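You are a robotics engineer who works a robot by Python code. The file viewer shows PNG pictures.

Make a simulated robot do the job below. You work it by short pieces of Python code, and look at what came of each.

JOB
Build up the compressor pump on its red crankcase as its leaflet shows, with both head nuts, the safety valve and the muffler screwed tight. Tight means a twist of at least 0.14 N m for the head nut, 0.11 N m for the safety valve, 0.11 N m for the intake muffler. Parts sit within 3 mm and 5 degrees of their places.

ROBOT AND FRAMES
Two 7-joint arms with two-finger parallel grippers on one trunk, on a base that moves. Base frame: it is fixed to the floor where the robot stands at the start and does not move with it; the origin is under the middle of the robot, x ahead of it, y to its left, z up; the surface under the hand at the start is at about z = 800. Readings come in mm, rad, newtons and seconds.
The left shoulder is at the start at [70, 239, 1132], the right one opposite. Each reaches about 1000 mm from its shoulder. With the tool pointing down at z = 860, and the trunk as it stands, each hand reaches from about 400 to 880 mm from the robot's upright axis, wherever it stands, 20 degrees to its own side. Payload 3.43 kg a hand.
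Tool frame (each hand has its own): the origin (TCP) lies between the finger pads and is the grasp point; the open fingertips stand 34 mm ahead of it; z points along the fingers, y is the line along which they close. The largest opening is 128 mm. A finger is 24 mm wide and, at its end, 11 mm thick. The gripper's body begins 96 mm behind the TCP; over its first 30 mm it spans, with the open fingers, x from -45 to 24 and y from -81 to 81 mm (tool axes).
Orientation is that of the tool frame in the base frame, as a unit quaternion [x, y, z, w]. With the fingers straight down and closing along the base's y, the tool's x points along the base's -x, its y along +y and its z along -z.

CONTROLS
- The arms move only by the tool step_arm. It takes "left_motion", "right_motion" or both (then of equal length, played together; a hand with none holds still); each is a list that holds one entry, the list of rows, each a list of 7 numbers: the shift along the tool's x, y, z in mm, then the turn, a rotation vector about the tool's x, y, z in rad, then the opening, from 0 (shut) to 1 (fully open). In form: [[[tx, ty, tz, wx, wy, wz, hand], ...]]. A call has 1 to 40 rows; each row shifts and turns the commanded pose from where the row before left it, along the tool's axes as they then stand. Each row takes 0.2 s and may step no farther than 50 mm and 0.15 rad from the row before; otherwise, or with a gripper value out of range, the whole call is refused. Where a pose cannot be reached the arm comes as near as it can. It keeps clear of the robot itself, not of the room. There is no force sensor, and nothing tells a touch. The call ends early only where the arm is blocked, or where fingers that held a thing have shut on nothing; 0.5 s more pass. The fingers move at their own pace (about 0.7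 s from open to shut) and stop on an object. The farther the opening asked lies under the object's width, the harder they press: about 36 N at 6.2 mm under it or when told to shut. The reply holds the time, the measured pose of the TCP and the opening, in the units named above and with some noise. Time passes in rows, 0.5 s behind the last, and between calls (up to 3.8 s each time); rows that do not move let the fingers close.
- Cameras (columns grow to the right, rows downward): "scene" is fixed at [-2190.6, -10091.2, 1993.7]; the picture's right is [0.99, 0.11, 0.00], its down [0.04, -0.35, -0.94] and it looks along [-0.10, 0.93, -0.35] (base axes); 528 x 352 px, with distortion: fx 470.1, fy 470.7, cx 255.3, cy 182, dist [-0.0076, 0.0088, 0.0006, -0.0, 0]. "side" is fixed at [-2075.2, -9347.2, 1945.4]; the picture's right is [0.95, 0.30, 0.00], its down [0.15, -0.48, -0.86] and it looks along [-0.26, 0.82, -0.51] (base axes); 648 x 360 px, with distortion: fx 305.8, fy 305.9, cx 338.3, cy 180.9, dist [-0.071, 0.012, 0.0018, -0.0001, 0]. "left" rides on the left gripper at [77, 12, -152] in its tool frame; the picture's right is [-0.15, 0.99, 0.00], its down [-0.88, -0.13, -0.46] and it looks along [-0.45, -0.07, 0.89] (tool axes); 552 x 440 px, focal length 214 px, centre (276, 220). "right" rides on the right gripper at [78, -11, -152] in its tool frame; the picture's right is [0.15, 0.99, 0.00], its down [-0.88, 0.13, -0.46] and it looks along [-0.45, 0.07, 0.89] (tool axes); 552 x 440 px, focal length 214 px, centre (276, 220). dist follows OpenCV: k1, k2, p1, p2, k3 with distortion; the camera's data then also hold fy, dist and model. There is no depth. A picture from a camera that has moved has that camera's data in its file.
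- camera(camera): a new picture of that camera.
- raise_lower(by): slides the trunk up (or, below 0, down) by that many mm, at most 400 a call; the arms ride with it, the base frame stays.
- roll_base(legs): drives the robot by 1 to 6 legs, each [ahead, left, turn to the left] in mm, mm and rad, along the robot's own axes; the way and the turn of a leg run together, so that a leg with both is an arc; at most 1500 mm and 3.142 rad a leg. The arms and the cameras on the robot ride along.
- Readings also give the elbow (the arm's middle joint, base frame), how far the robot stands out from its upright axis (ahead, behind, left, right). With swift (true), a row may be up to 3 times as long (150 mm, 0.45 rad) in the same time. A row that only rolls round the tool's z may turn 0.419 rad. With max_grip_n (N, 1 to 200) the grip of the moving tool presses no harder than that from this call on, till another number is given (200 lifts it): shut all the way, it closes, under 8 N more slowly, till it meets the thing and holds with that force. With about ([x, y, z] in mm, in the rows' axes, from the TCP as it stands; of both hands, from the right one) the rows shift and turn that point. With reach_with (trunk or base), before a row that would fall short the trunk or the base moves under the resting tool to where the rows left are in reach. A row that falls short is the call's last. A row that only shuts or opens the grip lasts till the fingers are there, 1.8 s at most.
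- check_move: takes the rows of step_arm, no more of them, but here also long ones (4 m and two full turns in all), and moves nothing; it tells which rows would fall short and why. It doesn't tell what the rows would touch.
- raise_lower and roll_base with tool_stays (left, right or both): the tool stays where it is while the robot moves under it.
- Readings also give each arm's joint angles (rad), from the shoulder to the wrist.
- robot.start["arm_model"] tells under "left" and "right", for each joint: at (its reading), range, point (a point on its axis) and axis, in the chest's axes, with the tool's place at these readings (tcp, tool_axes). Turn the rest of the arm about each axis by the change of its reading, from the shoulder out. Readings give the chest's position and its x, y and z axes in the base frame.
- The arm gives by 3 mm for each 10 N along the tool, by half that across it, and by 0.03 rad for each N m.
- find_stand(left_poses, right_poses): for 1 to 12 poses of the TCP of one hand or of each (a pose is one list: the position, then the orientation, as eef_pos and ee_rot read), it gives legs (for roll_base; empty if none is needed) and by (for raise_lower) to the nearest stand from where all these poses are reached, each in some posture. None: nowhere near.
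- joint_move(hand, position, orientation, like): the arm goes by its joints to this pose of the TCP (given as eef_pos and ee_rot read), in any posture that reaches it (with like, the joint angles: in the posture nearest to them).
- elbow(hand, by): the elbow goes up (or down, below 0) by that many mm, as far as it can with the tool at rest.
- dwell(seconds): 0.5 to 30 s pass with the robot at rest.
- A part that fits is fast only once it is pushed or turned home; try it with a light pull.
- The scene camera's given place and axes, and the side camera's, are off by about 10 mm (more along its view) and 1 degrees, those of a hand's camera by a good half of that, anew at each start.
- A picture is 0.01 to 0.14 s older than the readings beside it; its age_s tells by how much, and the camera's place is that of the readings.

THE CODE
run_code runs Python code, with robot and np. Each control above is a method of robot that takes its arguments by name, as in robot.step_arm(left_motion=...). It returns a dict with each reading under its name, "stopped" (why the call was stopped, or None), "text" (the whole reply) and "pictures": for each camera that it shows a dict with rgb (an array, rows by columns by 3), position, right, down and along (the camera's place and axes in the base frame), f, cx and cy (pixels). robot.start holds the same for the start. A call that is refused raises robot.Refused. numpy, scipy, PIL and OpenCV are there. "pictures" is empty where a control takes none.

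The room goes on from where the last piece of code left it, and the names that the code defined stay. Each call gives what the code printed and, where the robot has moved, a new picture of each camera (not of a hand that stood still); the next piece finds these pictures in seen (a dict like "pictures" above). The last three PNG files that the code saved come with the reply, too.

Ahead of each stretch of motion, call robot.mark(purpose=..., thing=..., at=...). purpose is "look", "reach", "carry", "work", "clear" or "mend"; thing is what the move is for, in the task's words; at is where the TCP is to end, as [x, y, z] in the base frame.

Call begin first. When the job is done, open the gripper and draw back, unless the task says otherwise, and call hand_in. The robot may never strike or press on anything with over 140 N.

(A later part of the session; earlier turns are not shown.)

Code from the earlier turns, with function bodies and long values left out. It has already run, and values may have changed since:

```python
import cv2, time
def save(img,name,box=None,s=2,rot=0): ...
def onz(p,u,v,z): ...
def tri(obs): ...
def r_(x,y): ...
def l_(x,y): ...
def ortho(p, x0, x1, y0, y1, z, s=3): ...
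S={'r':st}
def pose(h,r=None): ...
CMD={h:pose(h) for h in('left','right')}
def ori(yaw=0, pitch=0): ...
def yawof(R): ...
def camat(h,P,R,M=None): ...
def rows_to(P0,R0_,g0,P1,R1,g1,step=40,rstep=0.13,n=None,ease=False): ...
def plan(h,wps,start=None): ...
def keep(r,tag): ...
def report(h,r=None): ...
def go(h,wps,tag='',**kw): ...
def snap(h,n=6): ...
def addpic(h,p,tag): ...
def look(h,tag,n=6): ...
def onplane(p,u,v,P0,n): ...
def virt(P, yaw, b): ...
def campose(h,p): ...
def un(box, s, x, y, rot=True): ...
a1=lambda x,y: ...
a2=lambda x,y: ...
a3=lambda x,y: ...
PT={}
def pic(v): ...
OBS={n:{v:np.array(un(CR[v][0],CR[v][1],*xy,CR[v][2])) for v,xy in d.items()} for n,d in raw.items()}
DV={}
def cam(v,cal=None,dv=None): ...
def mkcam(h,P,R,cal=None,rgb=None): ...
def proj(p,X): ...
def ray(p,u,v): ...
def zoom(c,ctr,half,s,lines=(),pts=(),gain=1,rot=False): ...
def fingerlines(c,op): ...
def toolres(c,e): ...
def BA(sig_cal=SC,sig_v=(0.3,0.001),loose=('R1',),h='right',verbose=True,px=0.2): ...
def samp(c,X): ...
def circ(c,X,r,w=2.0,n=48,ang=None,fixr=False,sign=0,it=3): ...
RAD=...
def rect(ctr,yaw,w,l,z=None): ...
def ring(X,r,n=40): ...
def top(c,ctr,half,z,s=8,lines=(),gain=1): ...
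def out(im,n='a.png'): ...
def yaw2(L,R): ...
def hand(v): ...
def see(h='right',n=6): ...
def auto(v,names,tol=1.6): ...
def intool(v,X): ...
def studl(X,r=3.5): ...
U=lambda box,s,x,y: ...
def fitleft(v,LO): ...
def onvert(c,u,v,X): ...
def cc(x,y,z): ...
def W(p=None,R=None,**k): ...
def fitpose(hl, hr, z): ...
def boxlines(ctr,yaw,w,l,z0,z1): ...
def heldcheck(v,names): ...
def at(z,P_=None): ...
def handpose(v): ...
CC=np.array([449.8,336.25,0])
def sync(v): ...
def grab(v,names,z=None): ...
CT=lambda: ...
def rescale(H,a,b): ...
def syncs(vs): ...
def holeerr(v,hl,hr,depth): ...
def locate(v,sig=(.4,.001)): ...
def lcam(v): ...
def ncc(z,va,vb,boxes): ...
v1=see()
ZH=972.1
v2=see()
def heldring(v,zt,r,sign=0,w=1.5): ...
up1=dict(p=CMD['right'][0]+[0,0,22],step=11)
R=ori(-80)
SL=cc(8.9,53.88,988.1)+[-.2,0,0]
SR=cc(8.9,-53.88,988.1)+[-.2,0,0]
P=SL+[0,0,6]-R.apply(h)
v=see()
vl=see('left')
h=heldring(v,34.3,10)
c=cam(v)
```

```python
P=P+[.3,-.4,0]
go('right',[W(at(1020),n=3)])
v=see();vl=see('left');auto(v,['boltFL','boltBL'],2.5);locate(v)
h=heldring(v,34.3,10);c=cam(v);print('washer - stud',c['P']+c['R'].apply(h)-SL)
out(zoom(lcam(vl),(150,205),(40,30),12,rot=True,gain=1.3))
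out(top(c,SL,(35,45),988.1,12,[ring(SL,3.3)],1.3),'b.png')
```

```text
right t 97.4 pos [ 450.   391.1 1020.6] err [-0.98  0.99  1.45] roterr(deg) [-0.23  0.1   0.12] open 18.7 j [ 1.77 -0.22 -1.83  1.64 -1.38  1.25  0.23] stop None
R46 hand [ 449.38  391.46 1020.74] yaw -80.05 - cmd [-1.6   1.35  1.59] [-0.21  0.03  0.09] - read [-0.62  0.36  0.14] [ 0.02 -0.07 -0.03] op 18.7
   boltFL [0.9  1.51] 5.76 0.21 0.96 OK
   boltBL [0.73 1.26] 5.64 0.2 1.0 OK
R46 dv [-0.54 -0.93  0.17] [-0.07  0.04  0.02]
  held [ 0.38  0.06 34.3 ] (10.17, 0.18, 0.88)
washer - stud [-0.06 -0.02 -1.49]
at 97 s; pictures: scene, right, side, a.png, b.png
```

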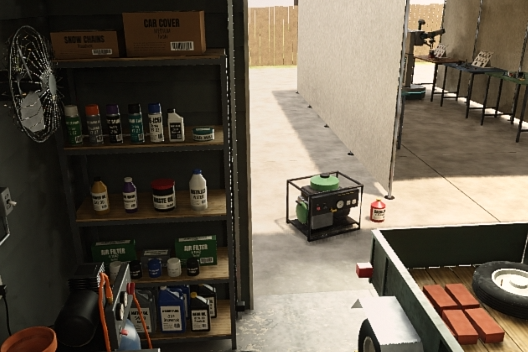

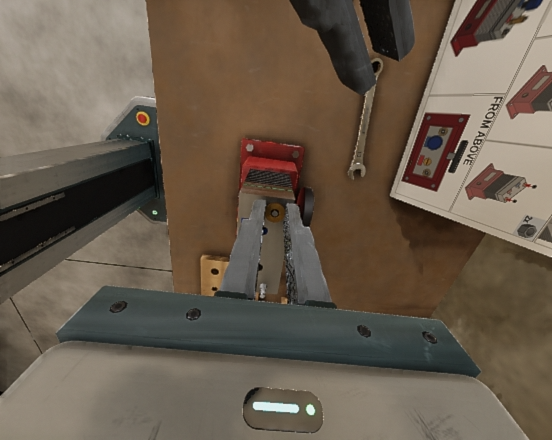

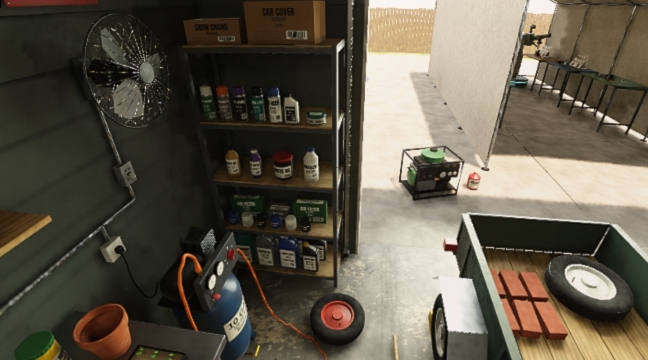

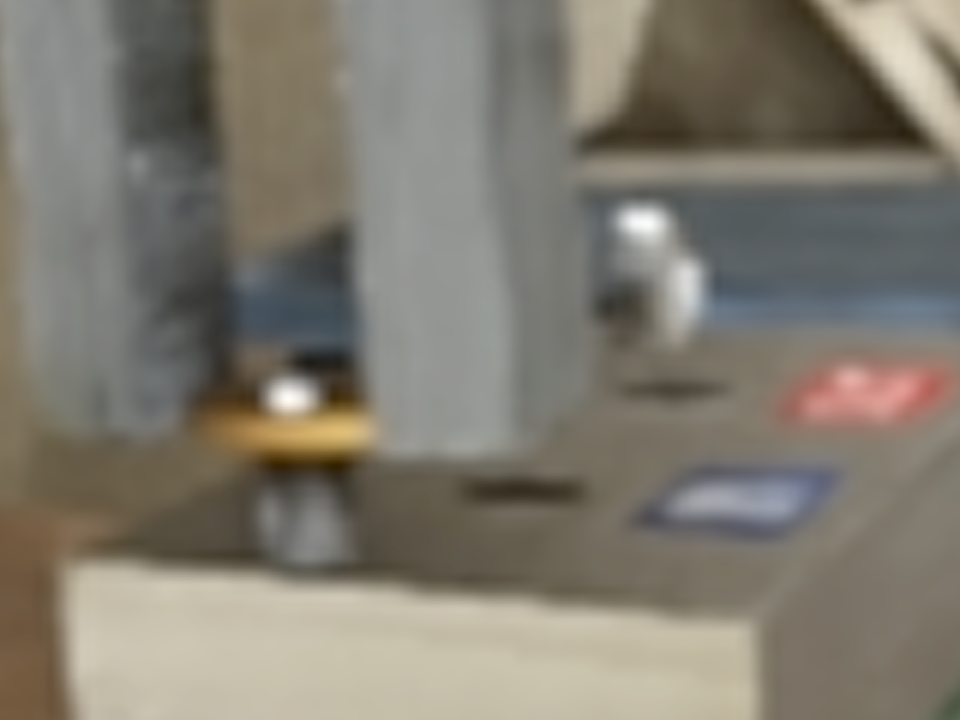

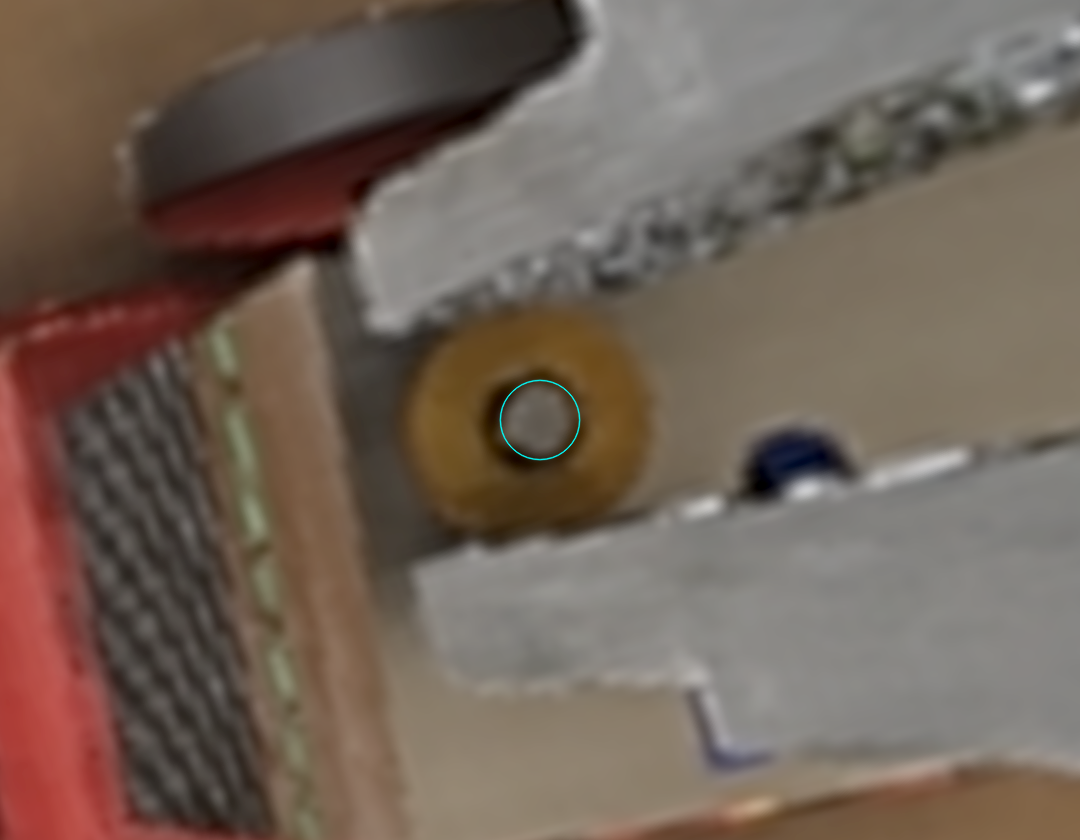

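```python
go('right',[W(at(1007.5),step=4.5),dict(g=.24,n=1),dict(n=1)])
robot.mark(purpose='clear',thing='washer',at=[451,375,1037])
go('right',[W(at(1030),step=23),W([453,350,1037])])
v1=see();vl=see('left');auto(v1,['boltFL','boltBL'],2.5);locate(v1)
out(zoom(lcam(vl),(150,205),(40,30),12,rot=True,gain=1.3))
robot.mark(purpose='reach',thing='washer',at=list(at(850,PT['wash1'])))
syncs(['R42','R26','R20'])
go('right',[W([457,245,1034],ori(-62)),W([462,165,935],ori(-40)),W(at(866,PT['wash1']),ori(-35),step=36)])
v2=see();auto(v2,['wash1','boltFR','boltBR'],2.5);locate(v2)
out(zoom(cam(v2),(276,200),(110,100),5,[ring(PT['wash1'],10),ring(PT['nut1'],4),ring(PT['nut2'],4)],rot=True,gain=1.2),'b.png')
```

```text
right t 98.7 pos [ 449.5  389.8 1007.8] err [-1.48 -0.31  1.15] roterr(deg) [-0.32  0.18  0.12] open 30.8 j [ 1.76 -0.22 -1.85  1.63 -1.4   1.24  0.23] stop None
right t 100.0 pos [ 452.1  351.4 1037.4] err [-2.76  1.72  1.25] roterr(deg) [-0.15  0.03  0.12] open 30.8 j [ 1.81 -0.12 -1.82  1.76 -1.39  1.26  0.26] stop None
R47 hand [ 452.51  351.87 1038.27] yaw -80.06 - cmd [-2.35  2.19  2.12] [-0.18  0.07  0.08] - read [0.41 0.47 0.87] [-0.03  0.04 -0.04] op 30.8
   boltFL [-0.32  0.99] 5.88 0.18 1.0 OK
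   boltBL [0.01 0.93] 5.73 0.21 1.0 OK
R47 dv [ 0.12 -0.65 -0.05] [-0.05 -0.01  0.01]
off [-1.32  0.25  1.71] [-0.22 -0.01  0.07]
right t 102.5 pos [462.3 153.9 864.9] err [-1.59 -0.15  0.61] roterr(deg) [-0.18  0.1   0.16] open 30.8 j [ 1.57  0.23 -2.15  2.13 -1.9   1.09 -0.38] stop None
R48 hand [462.32 154.55 864.85] yaw -34.92 - cmd [-1.57  0.5   0.55] [-0.2   0.08  0.15] - read [ 0.02  0.65 -0.05] [-0.02 -0.02 -0.01] op 30.8
   wash1 [-0.18  0.29] 10.33 0.17 1.0 OK
   boltFR [-0.14  0.18] 5.52 0.19 1.0 OK
   boltBR [-0.5   0.23] 5.67 0.2 1.0 OK
R48 dv [ 0.12 -0.26  0.23] [ 0.01 -0.01 -0.02]
at 103 s; pictures: scene, right, side, a.png, b.png
```

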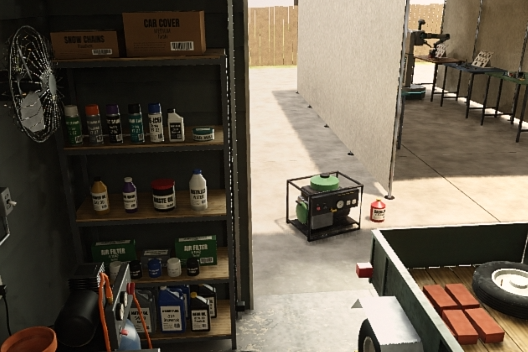

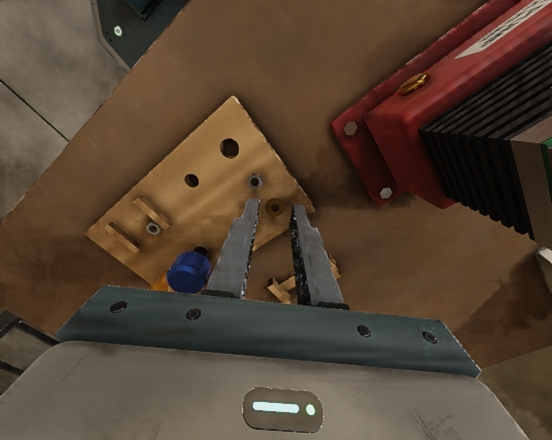

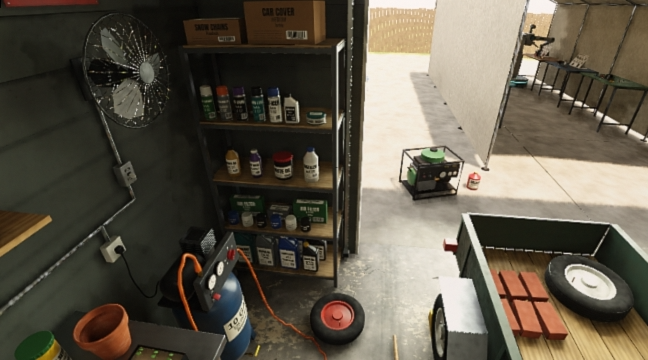

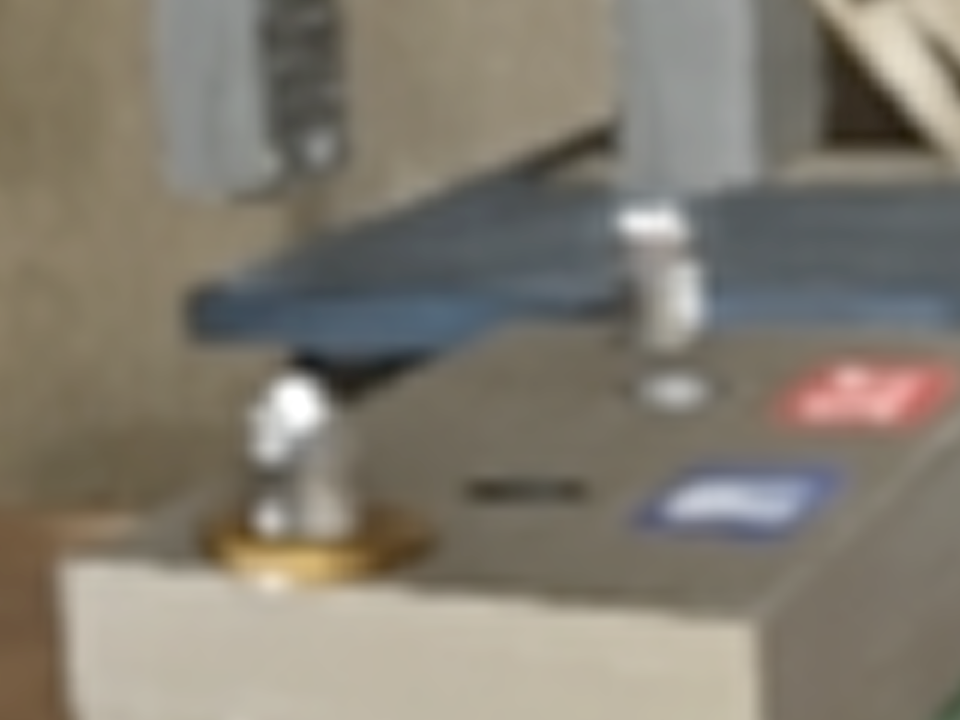

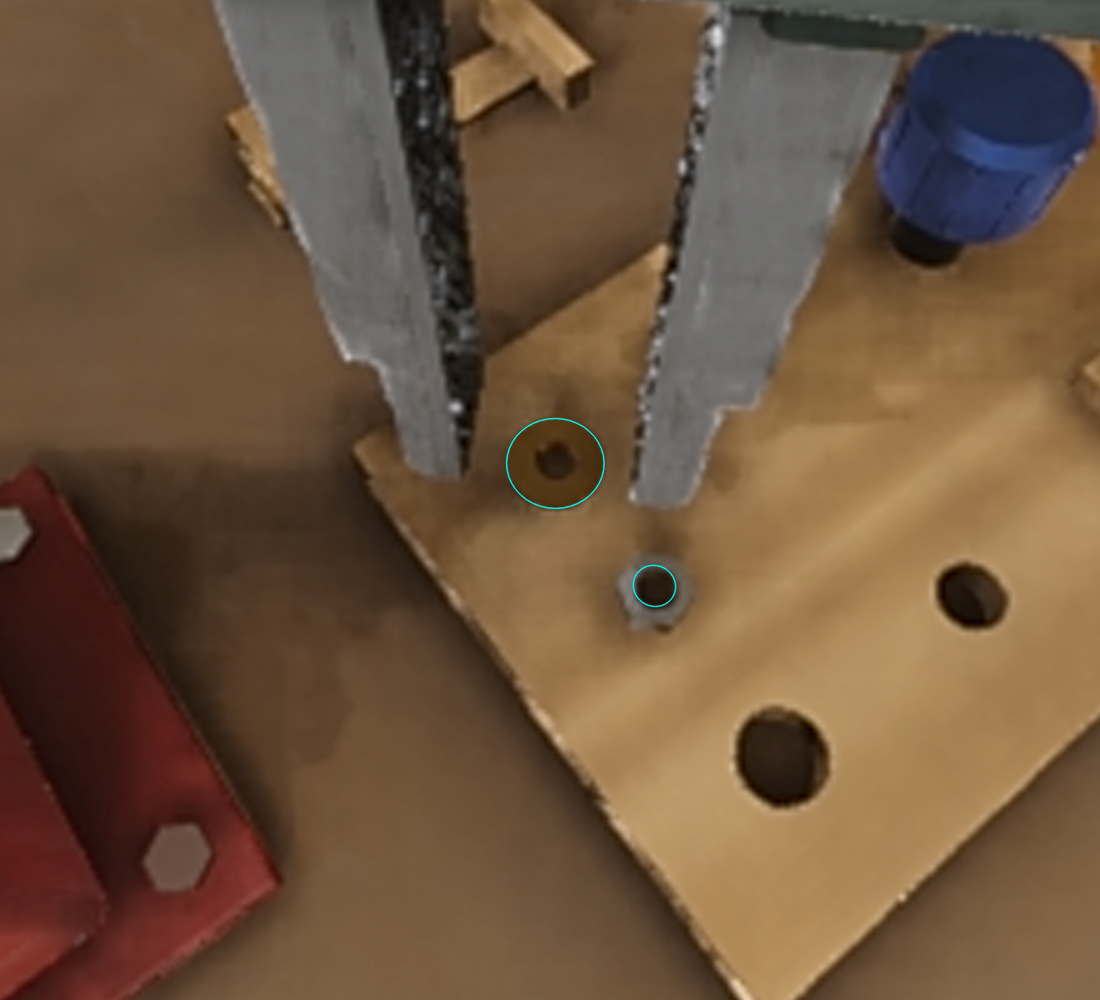

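```python
syncs(['R48','R42'])
r=go('right',[W(at(853.5,PT['wash1']),ori(-35),g=.21,step=15),W(at(848.3,PT['wash1']),step=2.7)])
go('right',[dict(g=0,n=1)],max_grip_n=25)
v=see();auto(v,['boltFR','boltBR'],2.5);locate(v);print(cam(v)['P'])
h=heldring(v,34.3,10);heldring(v,33.4,4.3)
assert 17<S['r']['right_opening']<22
up1=dict(p=CMD['right'][0]+[0,0,22],step=11)
syncs(['R29','R27','R38','R39','R41']);R=ori(-80)
SR=np.array([467.7,284.6,988.1])
P=SR+[0,0,6]-R.apply(h);print(P)
robot.mark(purpose='carry',thing='washer',at=list(at(1008)))
go('right',[up1,W([463,175,965],ori(-50)),W([465,225,1036],ori(-68)),W(P+[0,-12,7],R,rstep=.11),W(P,R,n=1)])
v=see();vl=see('left');auto(v,['boltFL','boltBL','portI','portO'],2.5);locate(v)
h=heldring(v,34.3,10);heldring(v,33.4,4.3);c=cam(v);print('washer - stud',c['P']+c['R'].apply(h)-SR)
out(zoom(lcam(vl),(145,210),(40,30),12,rot=True,gain=1.3))
out(top(c,SR,(35,45),988.1,12,[ring(SR,3.3)],1.3),'b.png')
```

```text
off [-1.97  0.59  1.37] [-0.22 -0.05  0.05]
right t 103.4 pos [463.6 153.8 850.2] err [-0.94  0.09  3.27] roterr(deg) [-0.18  0.06  0.14] open 26.5 j [ 1.55  0.23 -2.16  2.1  -1.93  1.08 -0.39] stop None
right t 104.6 pos [463.7 153.8 850.2] err [-0.84  0.09  3.27] roterr(deg) [-0.22 -0.05  0.14] open 18.6 j [ 1.55  0.23 -2.16  2.1  -1.93  1.08 -0.39] stop None
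R49 hand [463.32 153.15 850.84] yaw -34.95 - cmd [-1.22 -0.56  3.91] [-0.25 -0.03  0.1 ] - read [-0.38 -0.65  0.64] [-0.03  0.02 -0.03] op 18.6
   boltFR [-0.09 -0.75] 5.55 0.19 1.0 OK
   boltBR [-0.   -0.71] 5.6 0.19 1.0 OK
R49 dv [0.03 0.67 0.05] [ 0.01  0.01 -0.  ]
[463.35 153.82 850.89]
  held [ 0.98  0.26 34.3 ] (10.36, 0.3, 0.83)
  held [ 1.34  0.01 33.4 ] (3.89, 0.1, 1.0)
off [-1.91  0.23  1.04] [-0.11 -0.03  0.18]
[ 467.62  283.59 1028.4 ]
right t 107.4 pos [ 468.2  283.6 1027.8] err [-1.33  0.24  0.44] roterr(deg) [-0.05  0.22  0.32] open 18.6 j [ 1.81  0.03 -1.86  1.93 -1.44  1.23  0.27] stop None
R50 hand [ 468.1   283.6  1028.73] yaw -79.97 - cmd [-1.43  0.24  1.37] [-0.06  0.19  0.21] - read [-0.1  -0.    0.93] [-0.01 -0.03 -0.11] op 18.6
   boltFL [-1.59  0.93] 7.24 0.14 0.65 -
   boltBL [-0.49  0.7 ] 6.66 0.3 0.6 -
   portI [0.34 0.12] 5.15 0.08 1.0 OK
   portO [0.19 0.07] 5.23 0.09 1.0 OK
R50 dv [-0.24 -0.09 -0.01] [-0.    0.    0.02]
  held [ 0.7  -0.03 34.3 ] (10.12, 0.29, 0.88)
  held [ 1.34  0.05 33.4 ] (3.94, 0.2, 0.98)
washer - stud [-0.13 -0.38  6.32]
at 107 s; pictures: scene, right, side, a.png, b.png
```

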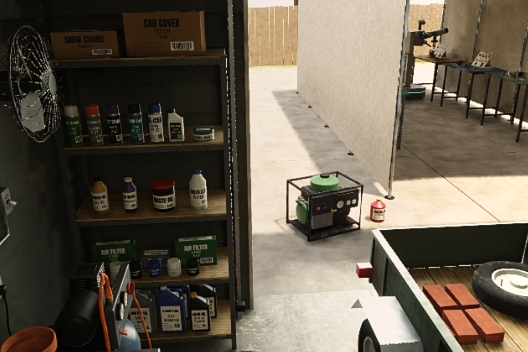

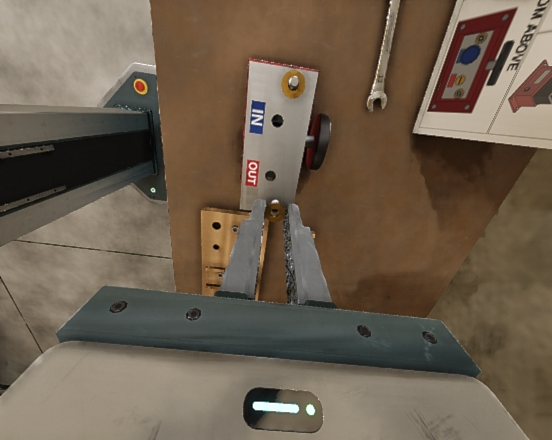

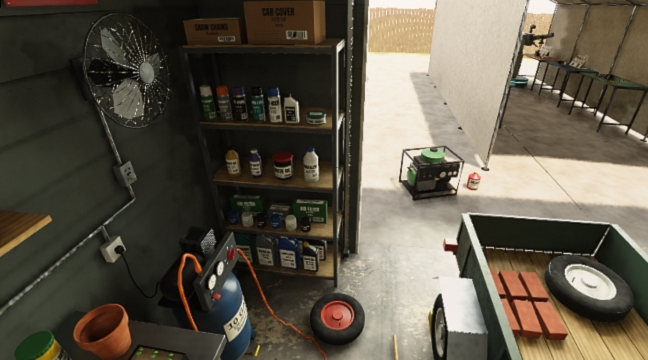

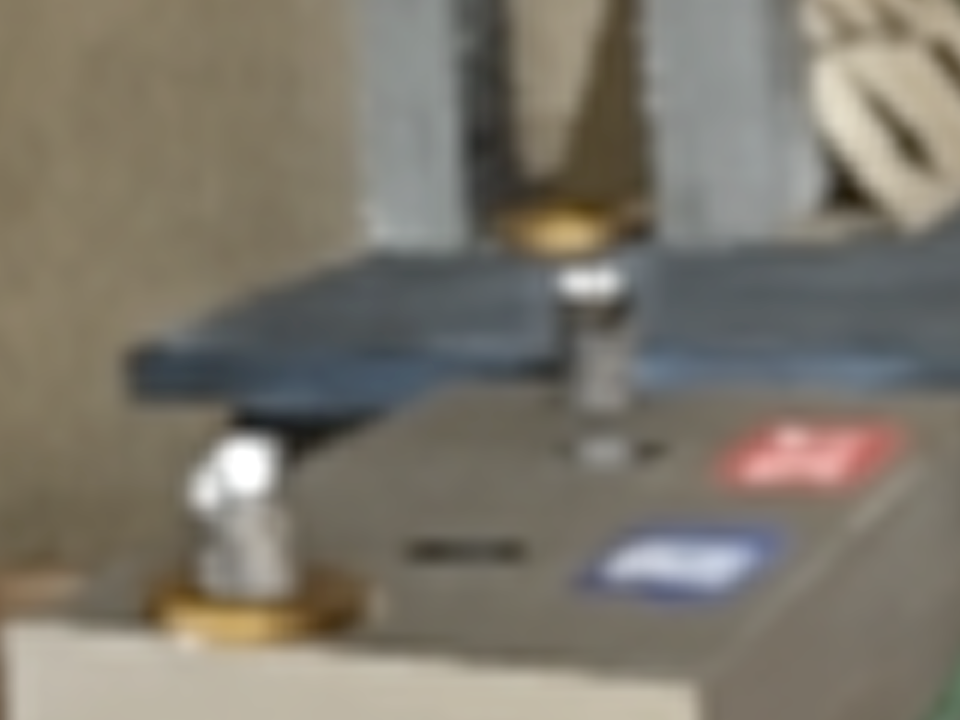

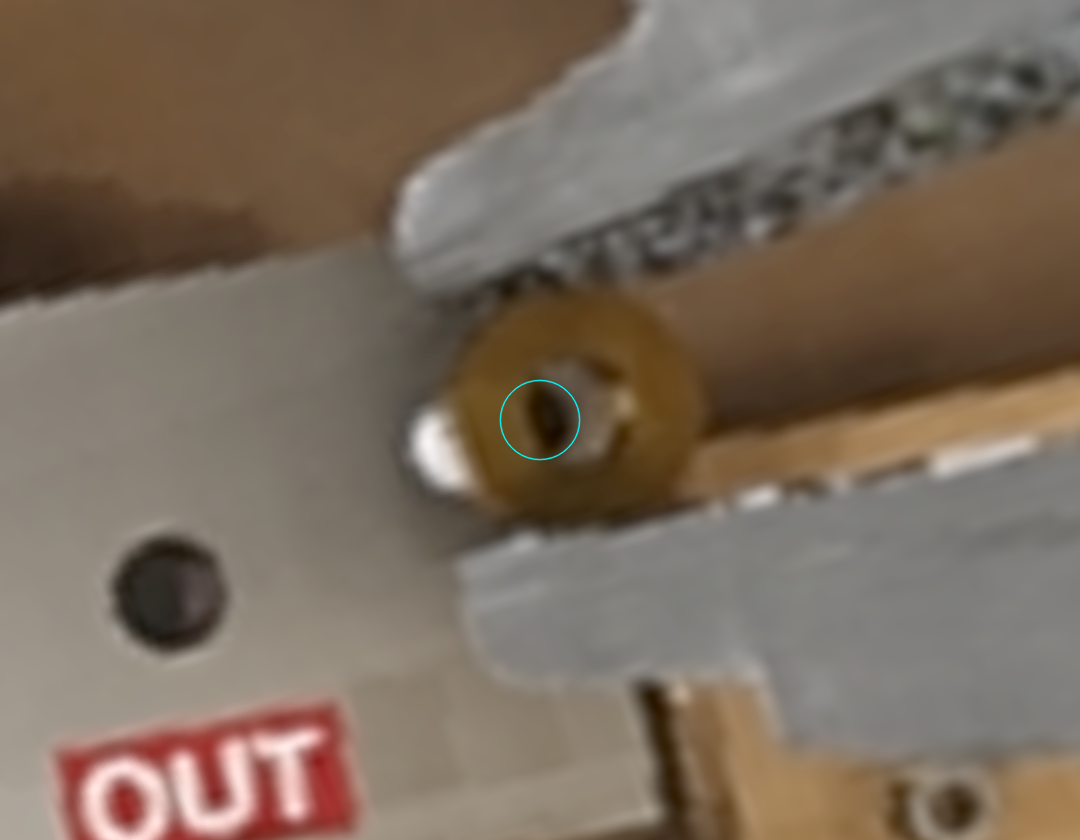

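```python
go('right',[W(at(1019.5),n=3)])
v=see();vl=see('left');auto(v,['portI','portO'],2.5);locate(v)
h=heldring(v,34.3,10);c=cam(v);print('washer - stud',c['P']+c['R'].apply(h)-SR);print(circ(c,SR,3.1,w=1))
out(np.hstack([zoom(lcam(vl),(140,210),(25,25),12,rot=True,gain=1.3),top(c,SR,(25,25),988.1,12,[ring(SR,3.3)],1.3)]))
out(np.hstack([top(cam(v),PT['nut1'],14,821.3,14,gain=1.3) for v in('R42','R43','R49')]),'b.png')
out(np.vstack([np.hstack([top(cam(v),PT['nut2'],(40,35),821.3,6,gain=1.3) for v in vs]) for vs in(('R48','R49','R30'),('R25','R26','R3'))]),'c.png');print(PT['nut2'])
```

```text
right t 108.3 pos [ 469.1  283.3 1019. ] err [-0.43 -0.06  0.54] roterr(deg) [-0.12  0.13  0.4 ] open 18.6 j [ 1.8   0.03 -1.87  1.93 -1.45  1.22  0.28] stop None
R51 hand [ 468.22  283.54 1019.64] yaw -79.89 - cmd [-1.31  0.19  1.19] [-0.04  0.16  0.29] - read [-0.88  0.24  0.64] [ 0.08  0.02 -0.12] op 18.6
   portI [0.35 0.51] 5.17 0.09 1.0 OK
   portO [0.32 0.51] 5.21 0.09 1.0 OK
R51 dv [-0.31 -0.47  0.04] [-0.01  0.01  0.01]
  held [ 0.91 -0.12 34.3 ] (10.21, 0.27, 0.96)
washer - stud [-0.18 -0.62 -2.72]
(array([467.52, 284.66, 988.1 ]), 2.85, 0.09, 0.9)
[425.57  31.03 822.01]
at 108 s; pictures: scene, right, side, a.png, b.png, c.png
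```

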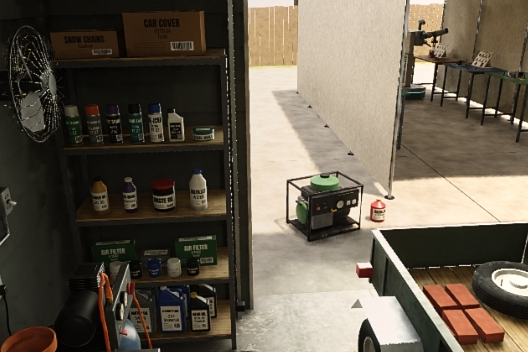

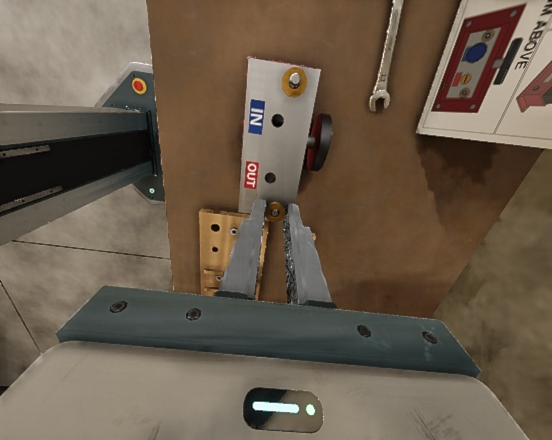

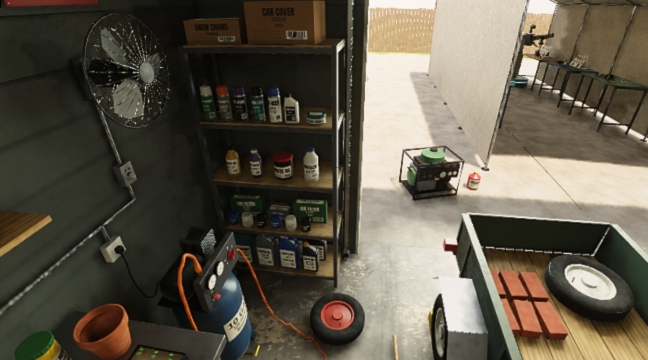

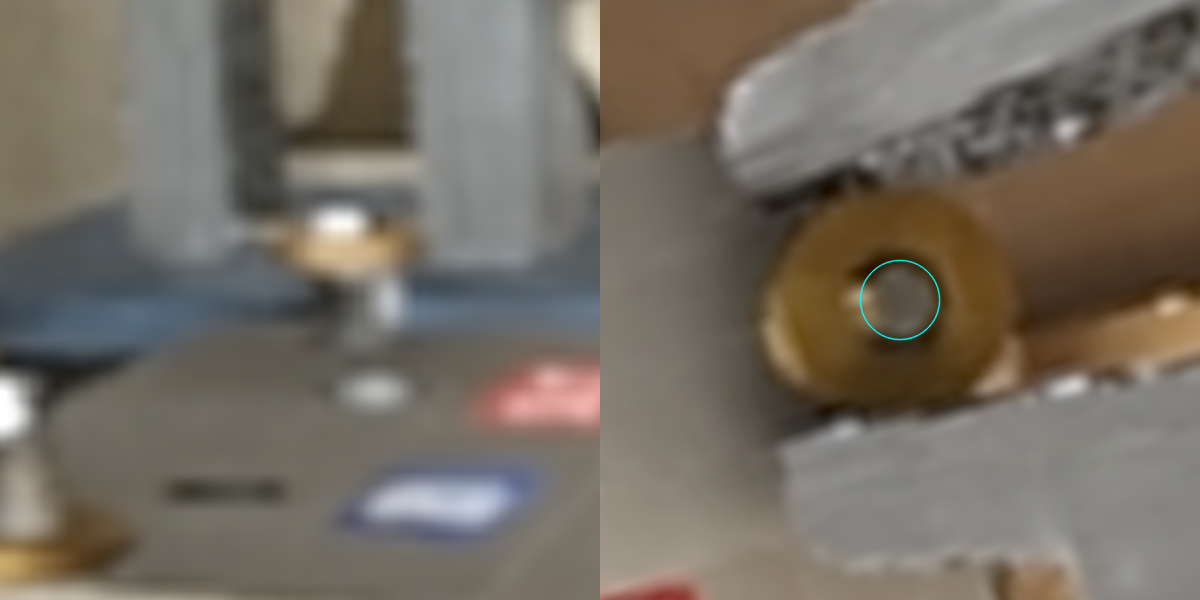

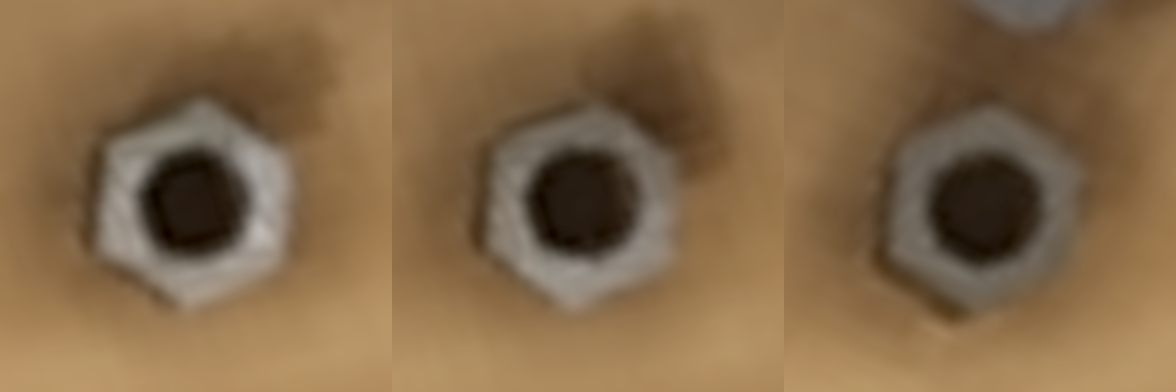

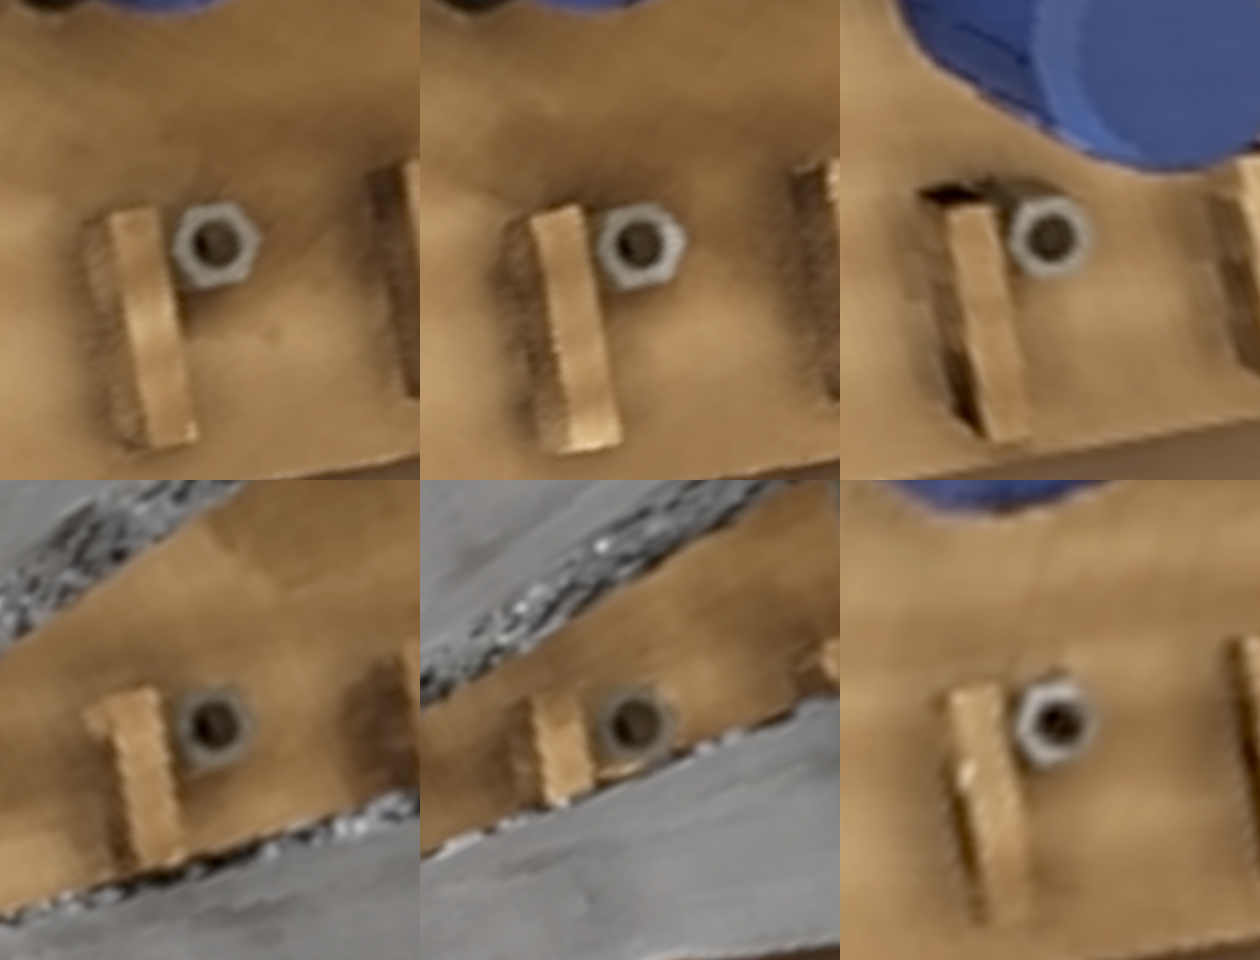

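```python
go('right',[W(at(1007.5)+[0,.3,0],step=4.5),dict(g=.24,n=1),dict(n=1)])
robot.mark(purpose='clear',thing='washer',at=[465,275,1036])
go('right',[W(at(1028),step=23),W([465,275,1036])])
v1=see();vl=see('left');auto(v1,['portI','portO'],2.5);locate(v1)
out(zoom(lcam(vl),(150,205),(40,30),12,rot=True,gain=1.3))
RAD.update(nut1=3.9,nut2=3.9)
for v in('R42','R43','R49','R48','R25','R30'): auto(v,['nut1'])
for v in('R49','R48','R25','R30'): auto(v,['nut2'])
for n in('nut1','nut2'): PT[n],e=tri([(cam(v),*u) for v,u in OBS[n].items()]);print(n,PT[n],e)
PT['holeB']=at(814.7,PT['blue']);PT['holeS']=at(814.7,PT['red']);RAD.update(holeB=8.6,holeS=6.6)
for v in('R42','R43','R49','R48','R30'): auto(v,['holeB','holeS'])
for n in('holeB','holeS'): PT[n],e=tri([(cam(v),*u) for v,u in OBS[n].items()]);print(n,PT[n],e)
robot.mark(purpose='reach',thing='head nut',at=list(at(852,PT['nut1'])))
syncs(['R48','R42','R19'])
go('right',[W([450,205,1025],ori(-35),rstep=.145),W([432,153,930],ori(25),g=.2,rstep=.145),W(at(868,PT['nut1']),ori(54.5),step=36,rstep=.145)])
v2=see();auto(v2,['nut1','boltFR','boltBR','holeB','holeS'],3);locate(v2);print(cam(v2)['P'])
out(zoom(cam(v2),(276,200),(110,100),5,[ring(PT['nut1'],4),ring(PT['nut2'],4)],rot=True,gain=1.2),'b.png')
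```

```text
right t 109.6 pos [ 467.5  283.5 1008.2] err [-2.03 -0.16  1.74] roterr(deg) [-0.12  0.13 -0.17] open 30.6 j [ 1.78  0.02 -1.88  1.92 -1.47  1.21  0.29] stop None
right t 110.5 pos [ 465.2  272.5 1034.5] err [-1.71 -2.27 -0.46] roterr(deg) [-0.12  0.13 -0.17] open 30.5 j [ 1.82  0.05 -1.85  1.96 -1.43  1.24  0.29] stop None
R52 hand [ 464.94  273.78 1034.93] yaw -80.45 - cmd [-1.96 -0.99 -0.03] [-0.06  0.11 -0.27] - read [-0.26  1.28  0.43] [ 0.06 -0.02 -0.1 ] op 30.5
   portI [-0.19 -0.18] 5.12 0.01 1.0 OK
   portO [-0.35 -0.22] 5.26 0.1 1.0 OK
R52 dv [ 0.24  0.18 -0.01] [ 0.   -0.01  0.  ]
   nut1 [-0.59  0.03] 4.06 0.09 1.0 OK
   nut1 [-0.55  0.25] 4.12 0.09 1.0 OK
   nut1 [-0.85 -0.43] 4.14 0.09 1.0 OK
   nut1 [-0.67 -0.04] 4.13 0.02 1.0 OK
   nut1 [-0.9  -0.02] 4.12 0.09 1.0 OK
   nut1 [-0.22  0.12] 4.06 0.02 1.0 OK
   nut2 [-0.97 -1.1 ] 4.06 0.05 1.0 OK
   nut2 [-0.78 -0.54] 4.08 0.1 1.0 OK
   nut2 [-1.18 -0.43] 3.99 0.1 1.0 OK
   nut2 [0.67 0.42] 4.05 0.09 1.0 OK
nut1 [429.12 149.92 820.44] [1.0, 0.3, 0.6, 0.1, 0.3, 0.5, 0.1, 0.2, 0.1]
nut2 [425.1   30.57 821.49] [1.5, 0.5, 0.7, 1.0, 0.5, 0.6, 0.7]
   holeB [-0.04  0.14] 8.71 0.1 1.0 OK
   holeS [0.3  0.21] 6.62 0.09 1.0 OK
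   holeB [0.23 0.45] 8.66 0.11 1.0 OK
   holeS [0.39 0.62] 6.68 0.09 1.0 OK
   holeB [-0.32 -0.38] 8.77 0.1 1.0 OK
   holeS [-0.04 -0.48] 6.8 0.09 1.0 OK
   holeB [-0.03 -0.05] 8.68 0.1 1.0 OK
   holeS [0.18 0.09] 6.75 0.1 1.0 OK
   holeB [0.77 0.39] 8.68 0.09 1.0 OK
   holeS [1.02 0.56] 6.74 0.1 1.0 OK
holeB [392.45 143.4  813.42] [0.1, 0.4, 0.5, 0.2, 0.2]
holeS [401.3   94.11 813.48] [0.1, 0.4, 0.6, 0.2, 0.2]
off [-1.39  0.37  1.24] [-0.2  -0.02  0.06]
right t 114.7 pos [429.5 150.1 868.6] err [-1.01  0.56  1.84] roterr(deg) [-0.25  0.09 -0.18] open 27.7 j [ 1.61  0.18 -2.2   2.21 -1.95  1.06 -1.8 ] stop None
R53 hand [429.57 150.   868.86] yaw 54.21 - cmd [-0.94  0.46  2.1 ] [-0.26  0.   -0.23] - read [ 0.07 -0.1   0.26] [-0.01 -0.08 -0.04] op 27.7
   nut1 [0.07 0.99] 4.2 0.08 1.0 OK
   boltFR [-1.    0.03] 6.4 0.49 0.92 -
   boltBR [0.24 0.64] 5.67 0.12 1.0 OK
   holeB [0.3  1.29] 8.77 0.1 1.0 OK
   holeS [0.26 1.26] 6.76 0.1 1.0 OK
R53 dv [-0.27 -1.15  0.23] [-0.   -0.01  0.04]
[429.31 148.85 869.08]
at 115 s; pictures: scene, right, side, a.png, b.png
```

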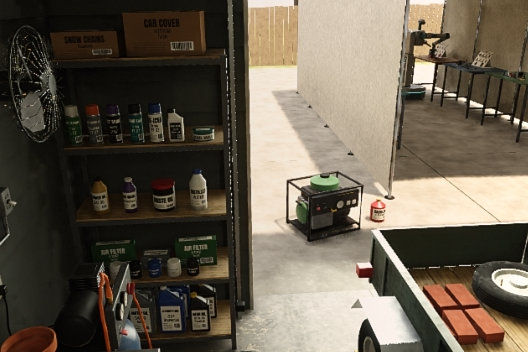

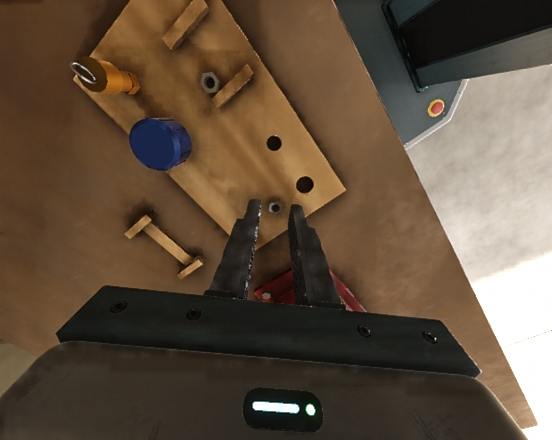

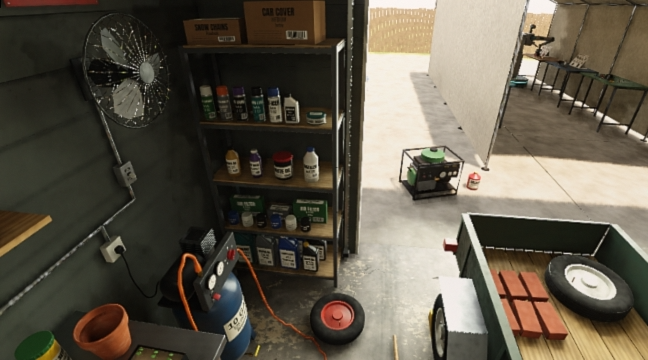

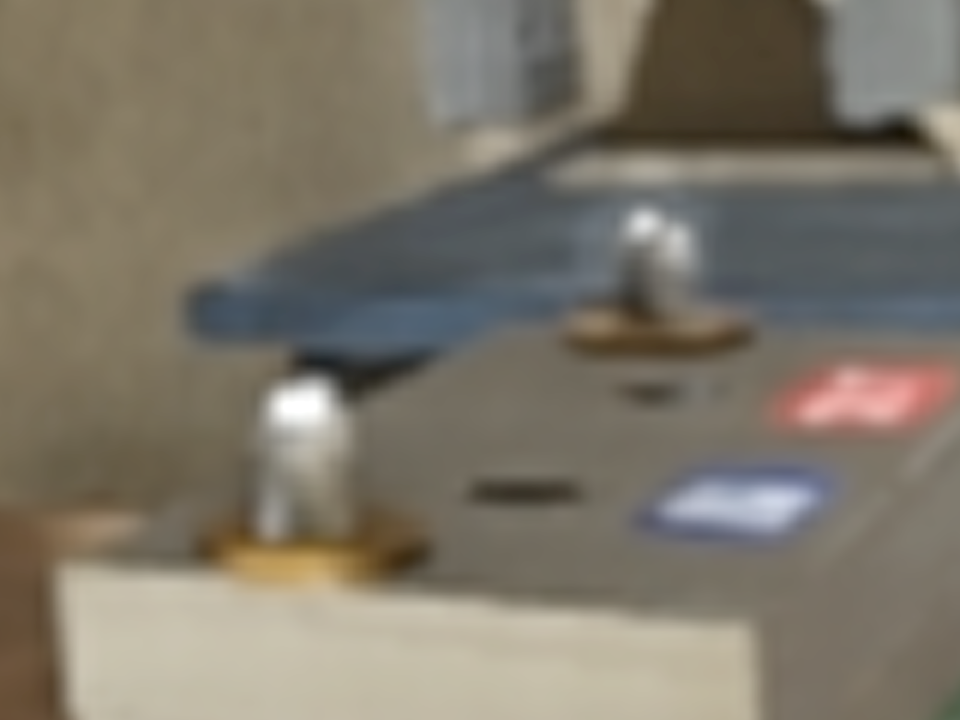

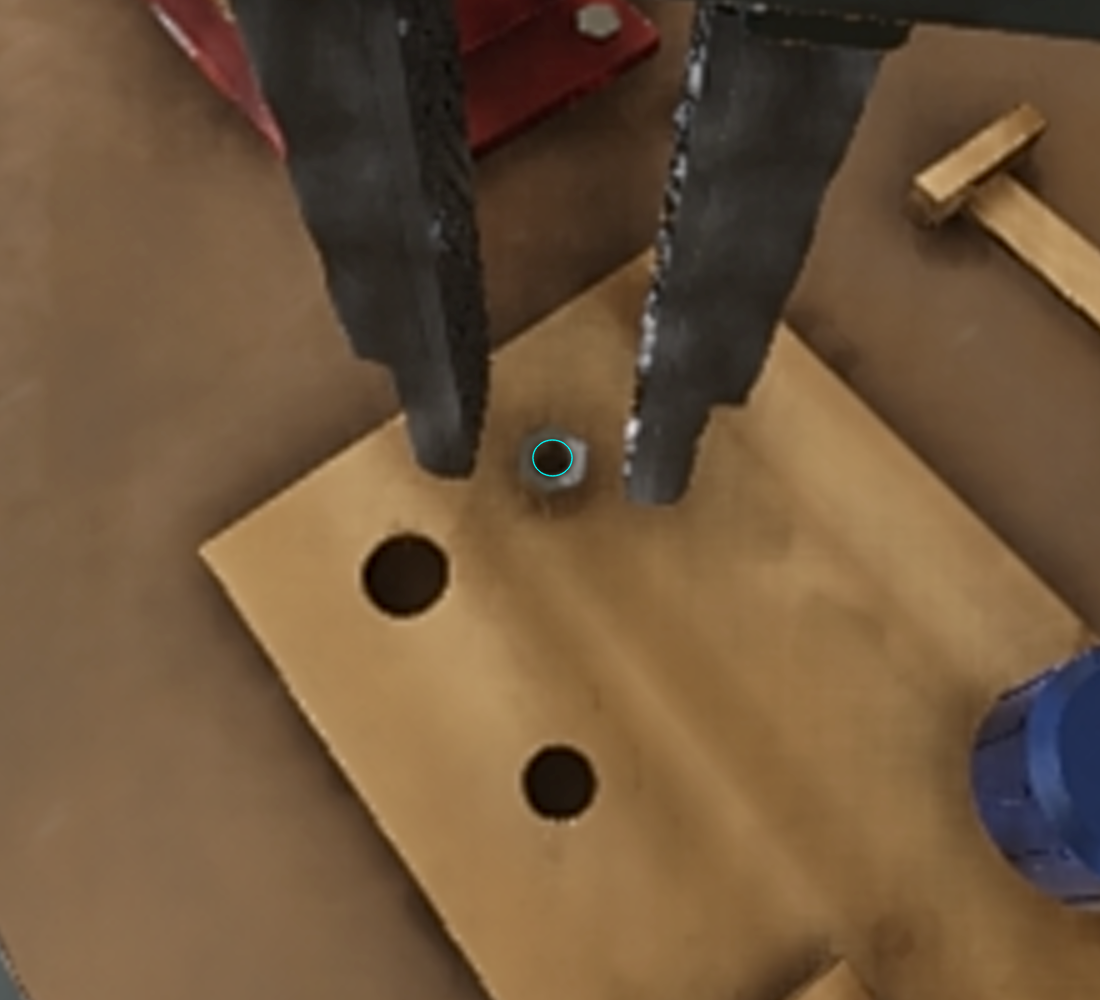

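```python
t0=time.time()
for n in('seatS','seatB'): OBS.pop(n,None)
for n in('nut1','nut2'):
    for v in('R2','R3','R4','R5'): OBS[n].pop(v,None)
RAD.update(nut1=4.1,nut2=4.1,holeB=8.7,holeS=6.7);auto('R53',['nut2'],2.5)
c=cam('R51');OBS['studR']['R51']=proj(c,circ(c,SR,3.1,w=1)[0])[0]
c=cam('R46');Y=circ(c,SL,3.1,w=1);print(Y);OBS['studL']['R46']=proj(c,Y[0])[0]
BA(sig_v=(.55,.001),verbose=0);print(time.time()-t0)
for n in('nut1','nut2','holeB','holeS','studL','studR','portI','portO','boltFL','boltBL','boltFR','boltBR','headL'): print(n,PT[n])
print(cam('R53')['P'],DV['R53'],cam('R43')['P'],cam('R49')['P'])
```

```text
nut2 [-0.2  -1.49] 4.21 0.1 1.0 OK
(array([448.81, 391.1 , 988.1 ]), 2.75, 0.1, 1.0)
cost 91.7 n 408 dt [ 8.12  0.64 -1.45] +- [0.29 0.12 0.75] drot [ 0.58 -0.38  0.31] +- [0.06 0.05 0.05] f,k1,c [-0.0, -0.0, -0.0601, -0.0288] [0.001, 0.0, 0.1841, 0.2132]
6.306457757949829
nut1 [428.47 150.15 821.32]
nut2 [424.39  29.45 821.22]
holeB [392.04 143.81 814.77]
holeS [400.81  94.62 814.84]
studL [449.04 391.54 988.61]
studR [467.3  284.79 988.48]
portI [444.94 360.84 972.39]
portO [453.88 311.53 972.43]
boltFL [397.34 411.82 810.89]
boltBL [472.09 425.04 811.09]
boltFR [426.42 248.38 811.04]
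boltBR [501.2  261.58 810.93]
headL [916.08 -45.25 824.17]
[429.09 149.66 868.76] [-0.48 -0.34 -0.1   0.    0.    0.  ] [460.72 114.26 850.44] [463.41 154.06 850.37]
at 115 s; pictures: none, as the robot has not moved
```

```python
SL=PT['studL'].copy();SR=PT['studR'].copy();ZH=972.4
syncs(['R53'])
r=go('right',[W(at(851.6,PT['nut1']),ori(54.5),g=.17,step=9)])
go('right',[dict(g=0,n=1)],max_grip_n=22)
v=see();auto(v,['holeB','holeS'],2.5);locate(v);print(cam(v)['P'])
HELD=grab(v,['nut1']);h=HELD['nut1']
out(top(cam(v),PT['nut1'],25,821.3,12,gain=1.3),'a.png')
def turnrows(deg,g,dz=0,step=.41):
    n=int(np.ceil(abs(np.radians(deg))/step));return [[0.,0.,dz/n,0.,0.,float(np.radians(deg)/n),float(g)] for i in range(n)]
up1=dict(p=CMD['right'][0]+[0,0,22],step=22)
syncs(['R45','R46','R47','R38'])
for y0,sw in((85,300),(90,360),(75,300)):
    R=ori(y0);P=SL+[0,0,6.5+5]-R.apply(h)
    wp=[up1,W([434,180,970],ori(62)),W([441,250,1044],ori(72)),W(P+[-1,-14,8],R),W(P,R,n=1)]
    rows=plan('right',wp)[0]+[[0,0,20,0,0,0,0]]+turnrows(sw,0)
    print(y0,sw,len(rows),robot.check_move(right_motion=[rows])['text'])
```

```text
off [-1.42  0.12  2.  ] [-0.26  0.01 -0.22]
right t 115.6 pos [428.3 149.8 850.8] err [-1.59 -0.24  1.2 ] roterr(deg) [-0.47  0.16  0.21] open 21.8 j [ 1.57  0.17 -2.21  2.18 -1.98  1.06 -1.8 ] stop None
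right t 116.4 pos [428.1 149.9 851.6] err [-1.79 -0.14  2.  ] roterr(deg) [-0.06  0.11  0.05] open 12.4 j [ 1.57  0.18 -2.21  2.19 -1.98  1.05 -1.8 ] stop None
R54 hand [428.87 149.75 852.01] yaw 54.77 - cmd [-1.02 -0.28  2.41] [-0.08  0.14  0.05] - read [ 0.77 -0.15  0.41] [-0.02  0.03 -0.  ] op 12.4
   holeB [0.73 0.58] 8.75 0.1 1.0 OK
   holeS [0.55 0.46] 6.71 0.1 1.0 OK
R54 dv [-0.59 -0.43 -0.17] [-0.01  0.01  0.01]
[428.28 149.32 851.84]
   nut1 [-0.   0.1] (4.15, 0.09, 0.83) [-0.84  0.27 30.52]
off [-1.97  0.58  1.48] [-0.2   0.09  0.12]
85 300 26 every row is in reach
90 360 29 right hand would fall short: row 29 (row 29: the arm would meet the robot's body; short by 0.0 mm and 0.349 rad; another posture of the arm reaches the last pose; with reach_with the robot looks for a place from which the rows are in reach)
75 300 26 every row is in reach
at 116 s; pictures: scene, right, side, a.png
```

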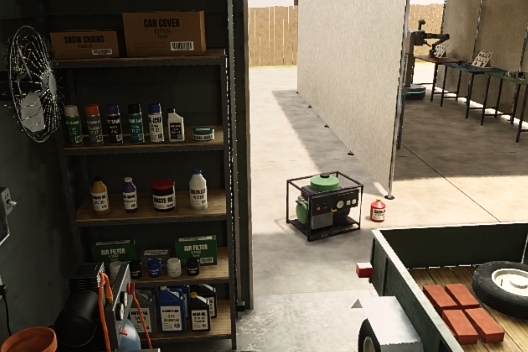

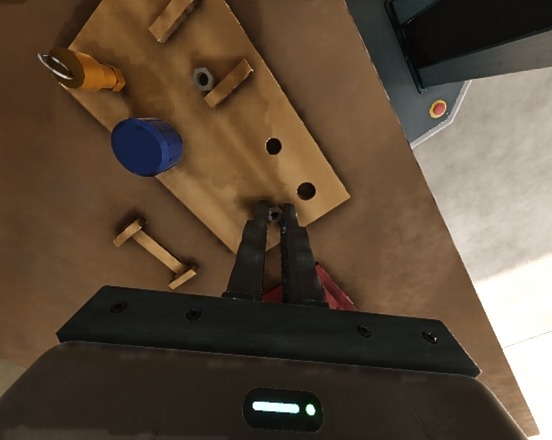

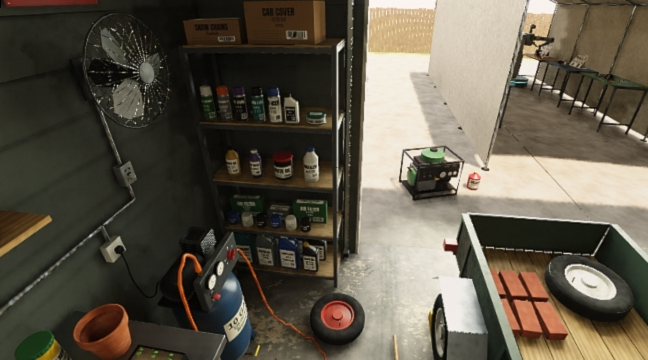

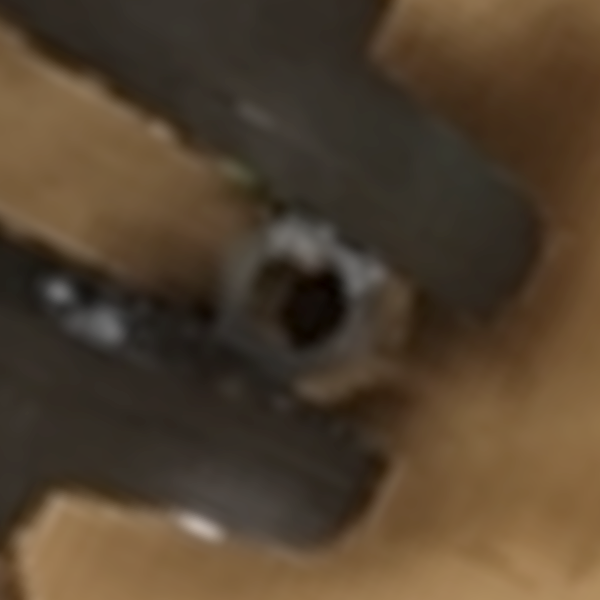

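```python
h=np.array([-.84,.1,30.5]);HELD['nut1']=h
R=ori(85);P=SL+[0,0,6.5+5]-R.apply(h)
robot.mark(purpose='carry',thing='head nut',at=list(P-[0,0,8]))
go('right',[up1,W([434,180,970],ori(62)),W([441,250,1044],ori(72)),W(P+[-1,-14,8],R),W(P,R,n=1)])
v=see();vl=see('left');auto(v,['portI','portO'],3);locate(v);heldcheck(v,HELD)
c=cam(v);print('nut - stud',c['P']+c['R'].apply(h+[0,0,6.5])-SL)
out(zoom(lcam(vl),(150,205),(40,30),12,rot=True,gain=1.3))
out(top(c,(455,340),(40,80),988.5,7,[ring(SL,3.3),ring(SR,3.3)],1.3),'b.png')
```

```text
right t 119.5 pos [ 449.7  389.9 1028.7] err [-1.34 -0.21 -0.43] roterr(deg) [ 0.11 -0.08  0.01] open 12.4 j [ 1.81 -0.22 -1.85  1.64 -1.36  1.23 -2.66] stop None
R55 hand [ 449.98  391.09 1028.55] yaw 84.9 - cmd [-1.06  0.97 -0.58] [ 0.1  -0.11  0.02] - read [ 0.28  1.19 -0.15] [-0.01 -0.03  0.  ] op 12.4
   portI [0.56 0.51] 5.11 0.08 1.0 OK
   portO [0.4  0.72] 5.17 0.1 1.0 OK
R55 dv [-0.44 -0.61  0.12] [-0.01  0.01 -0.  ]
  slip nut1 [-0.14 -0.12] (4.05, 0.09, 0.92)
nut - stud [ 0.6  -0.03  3.07]
at 119 s; pictures: scene, right, side, a.png, b.png
```

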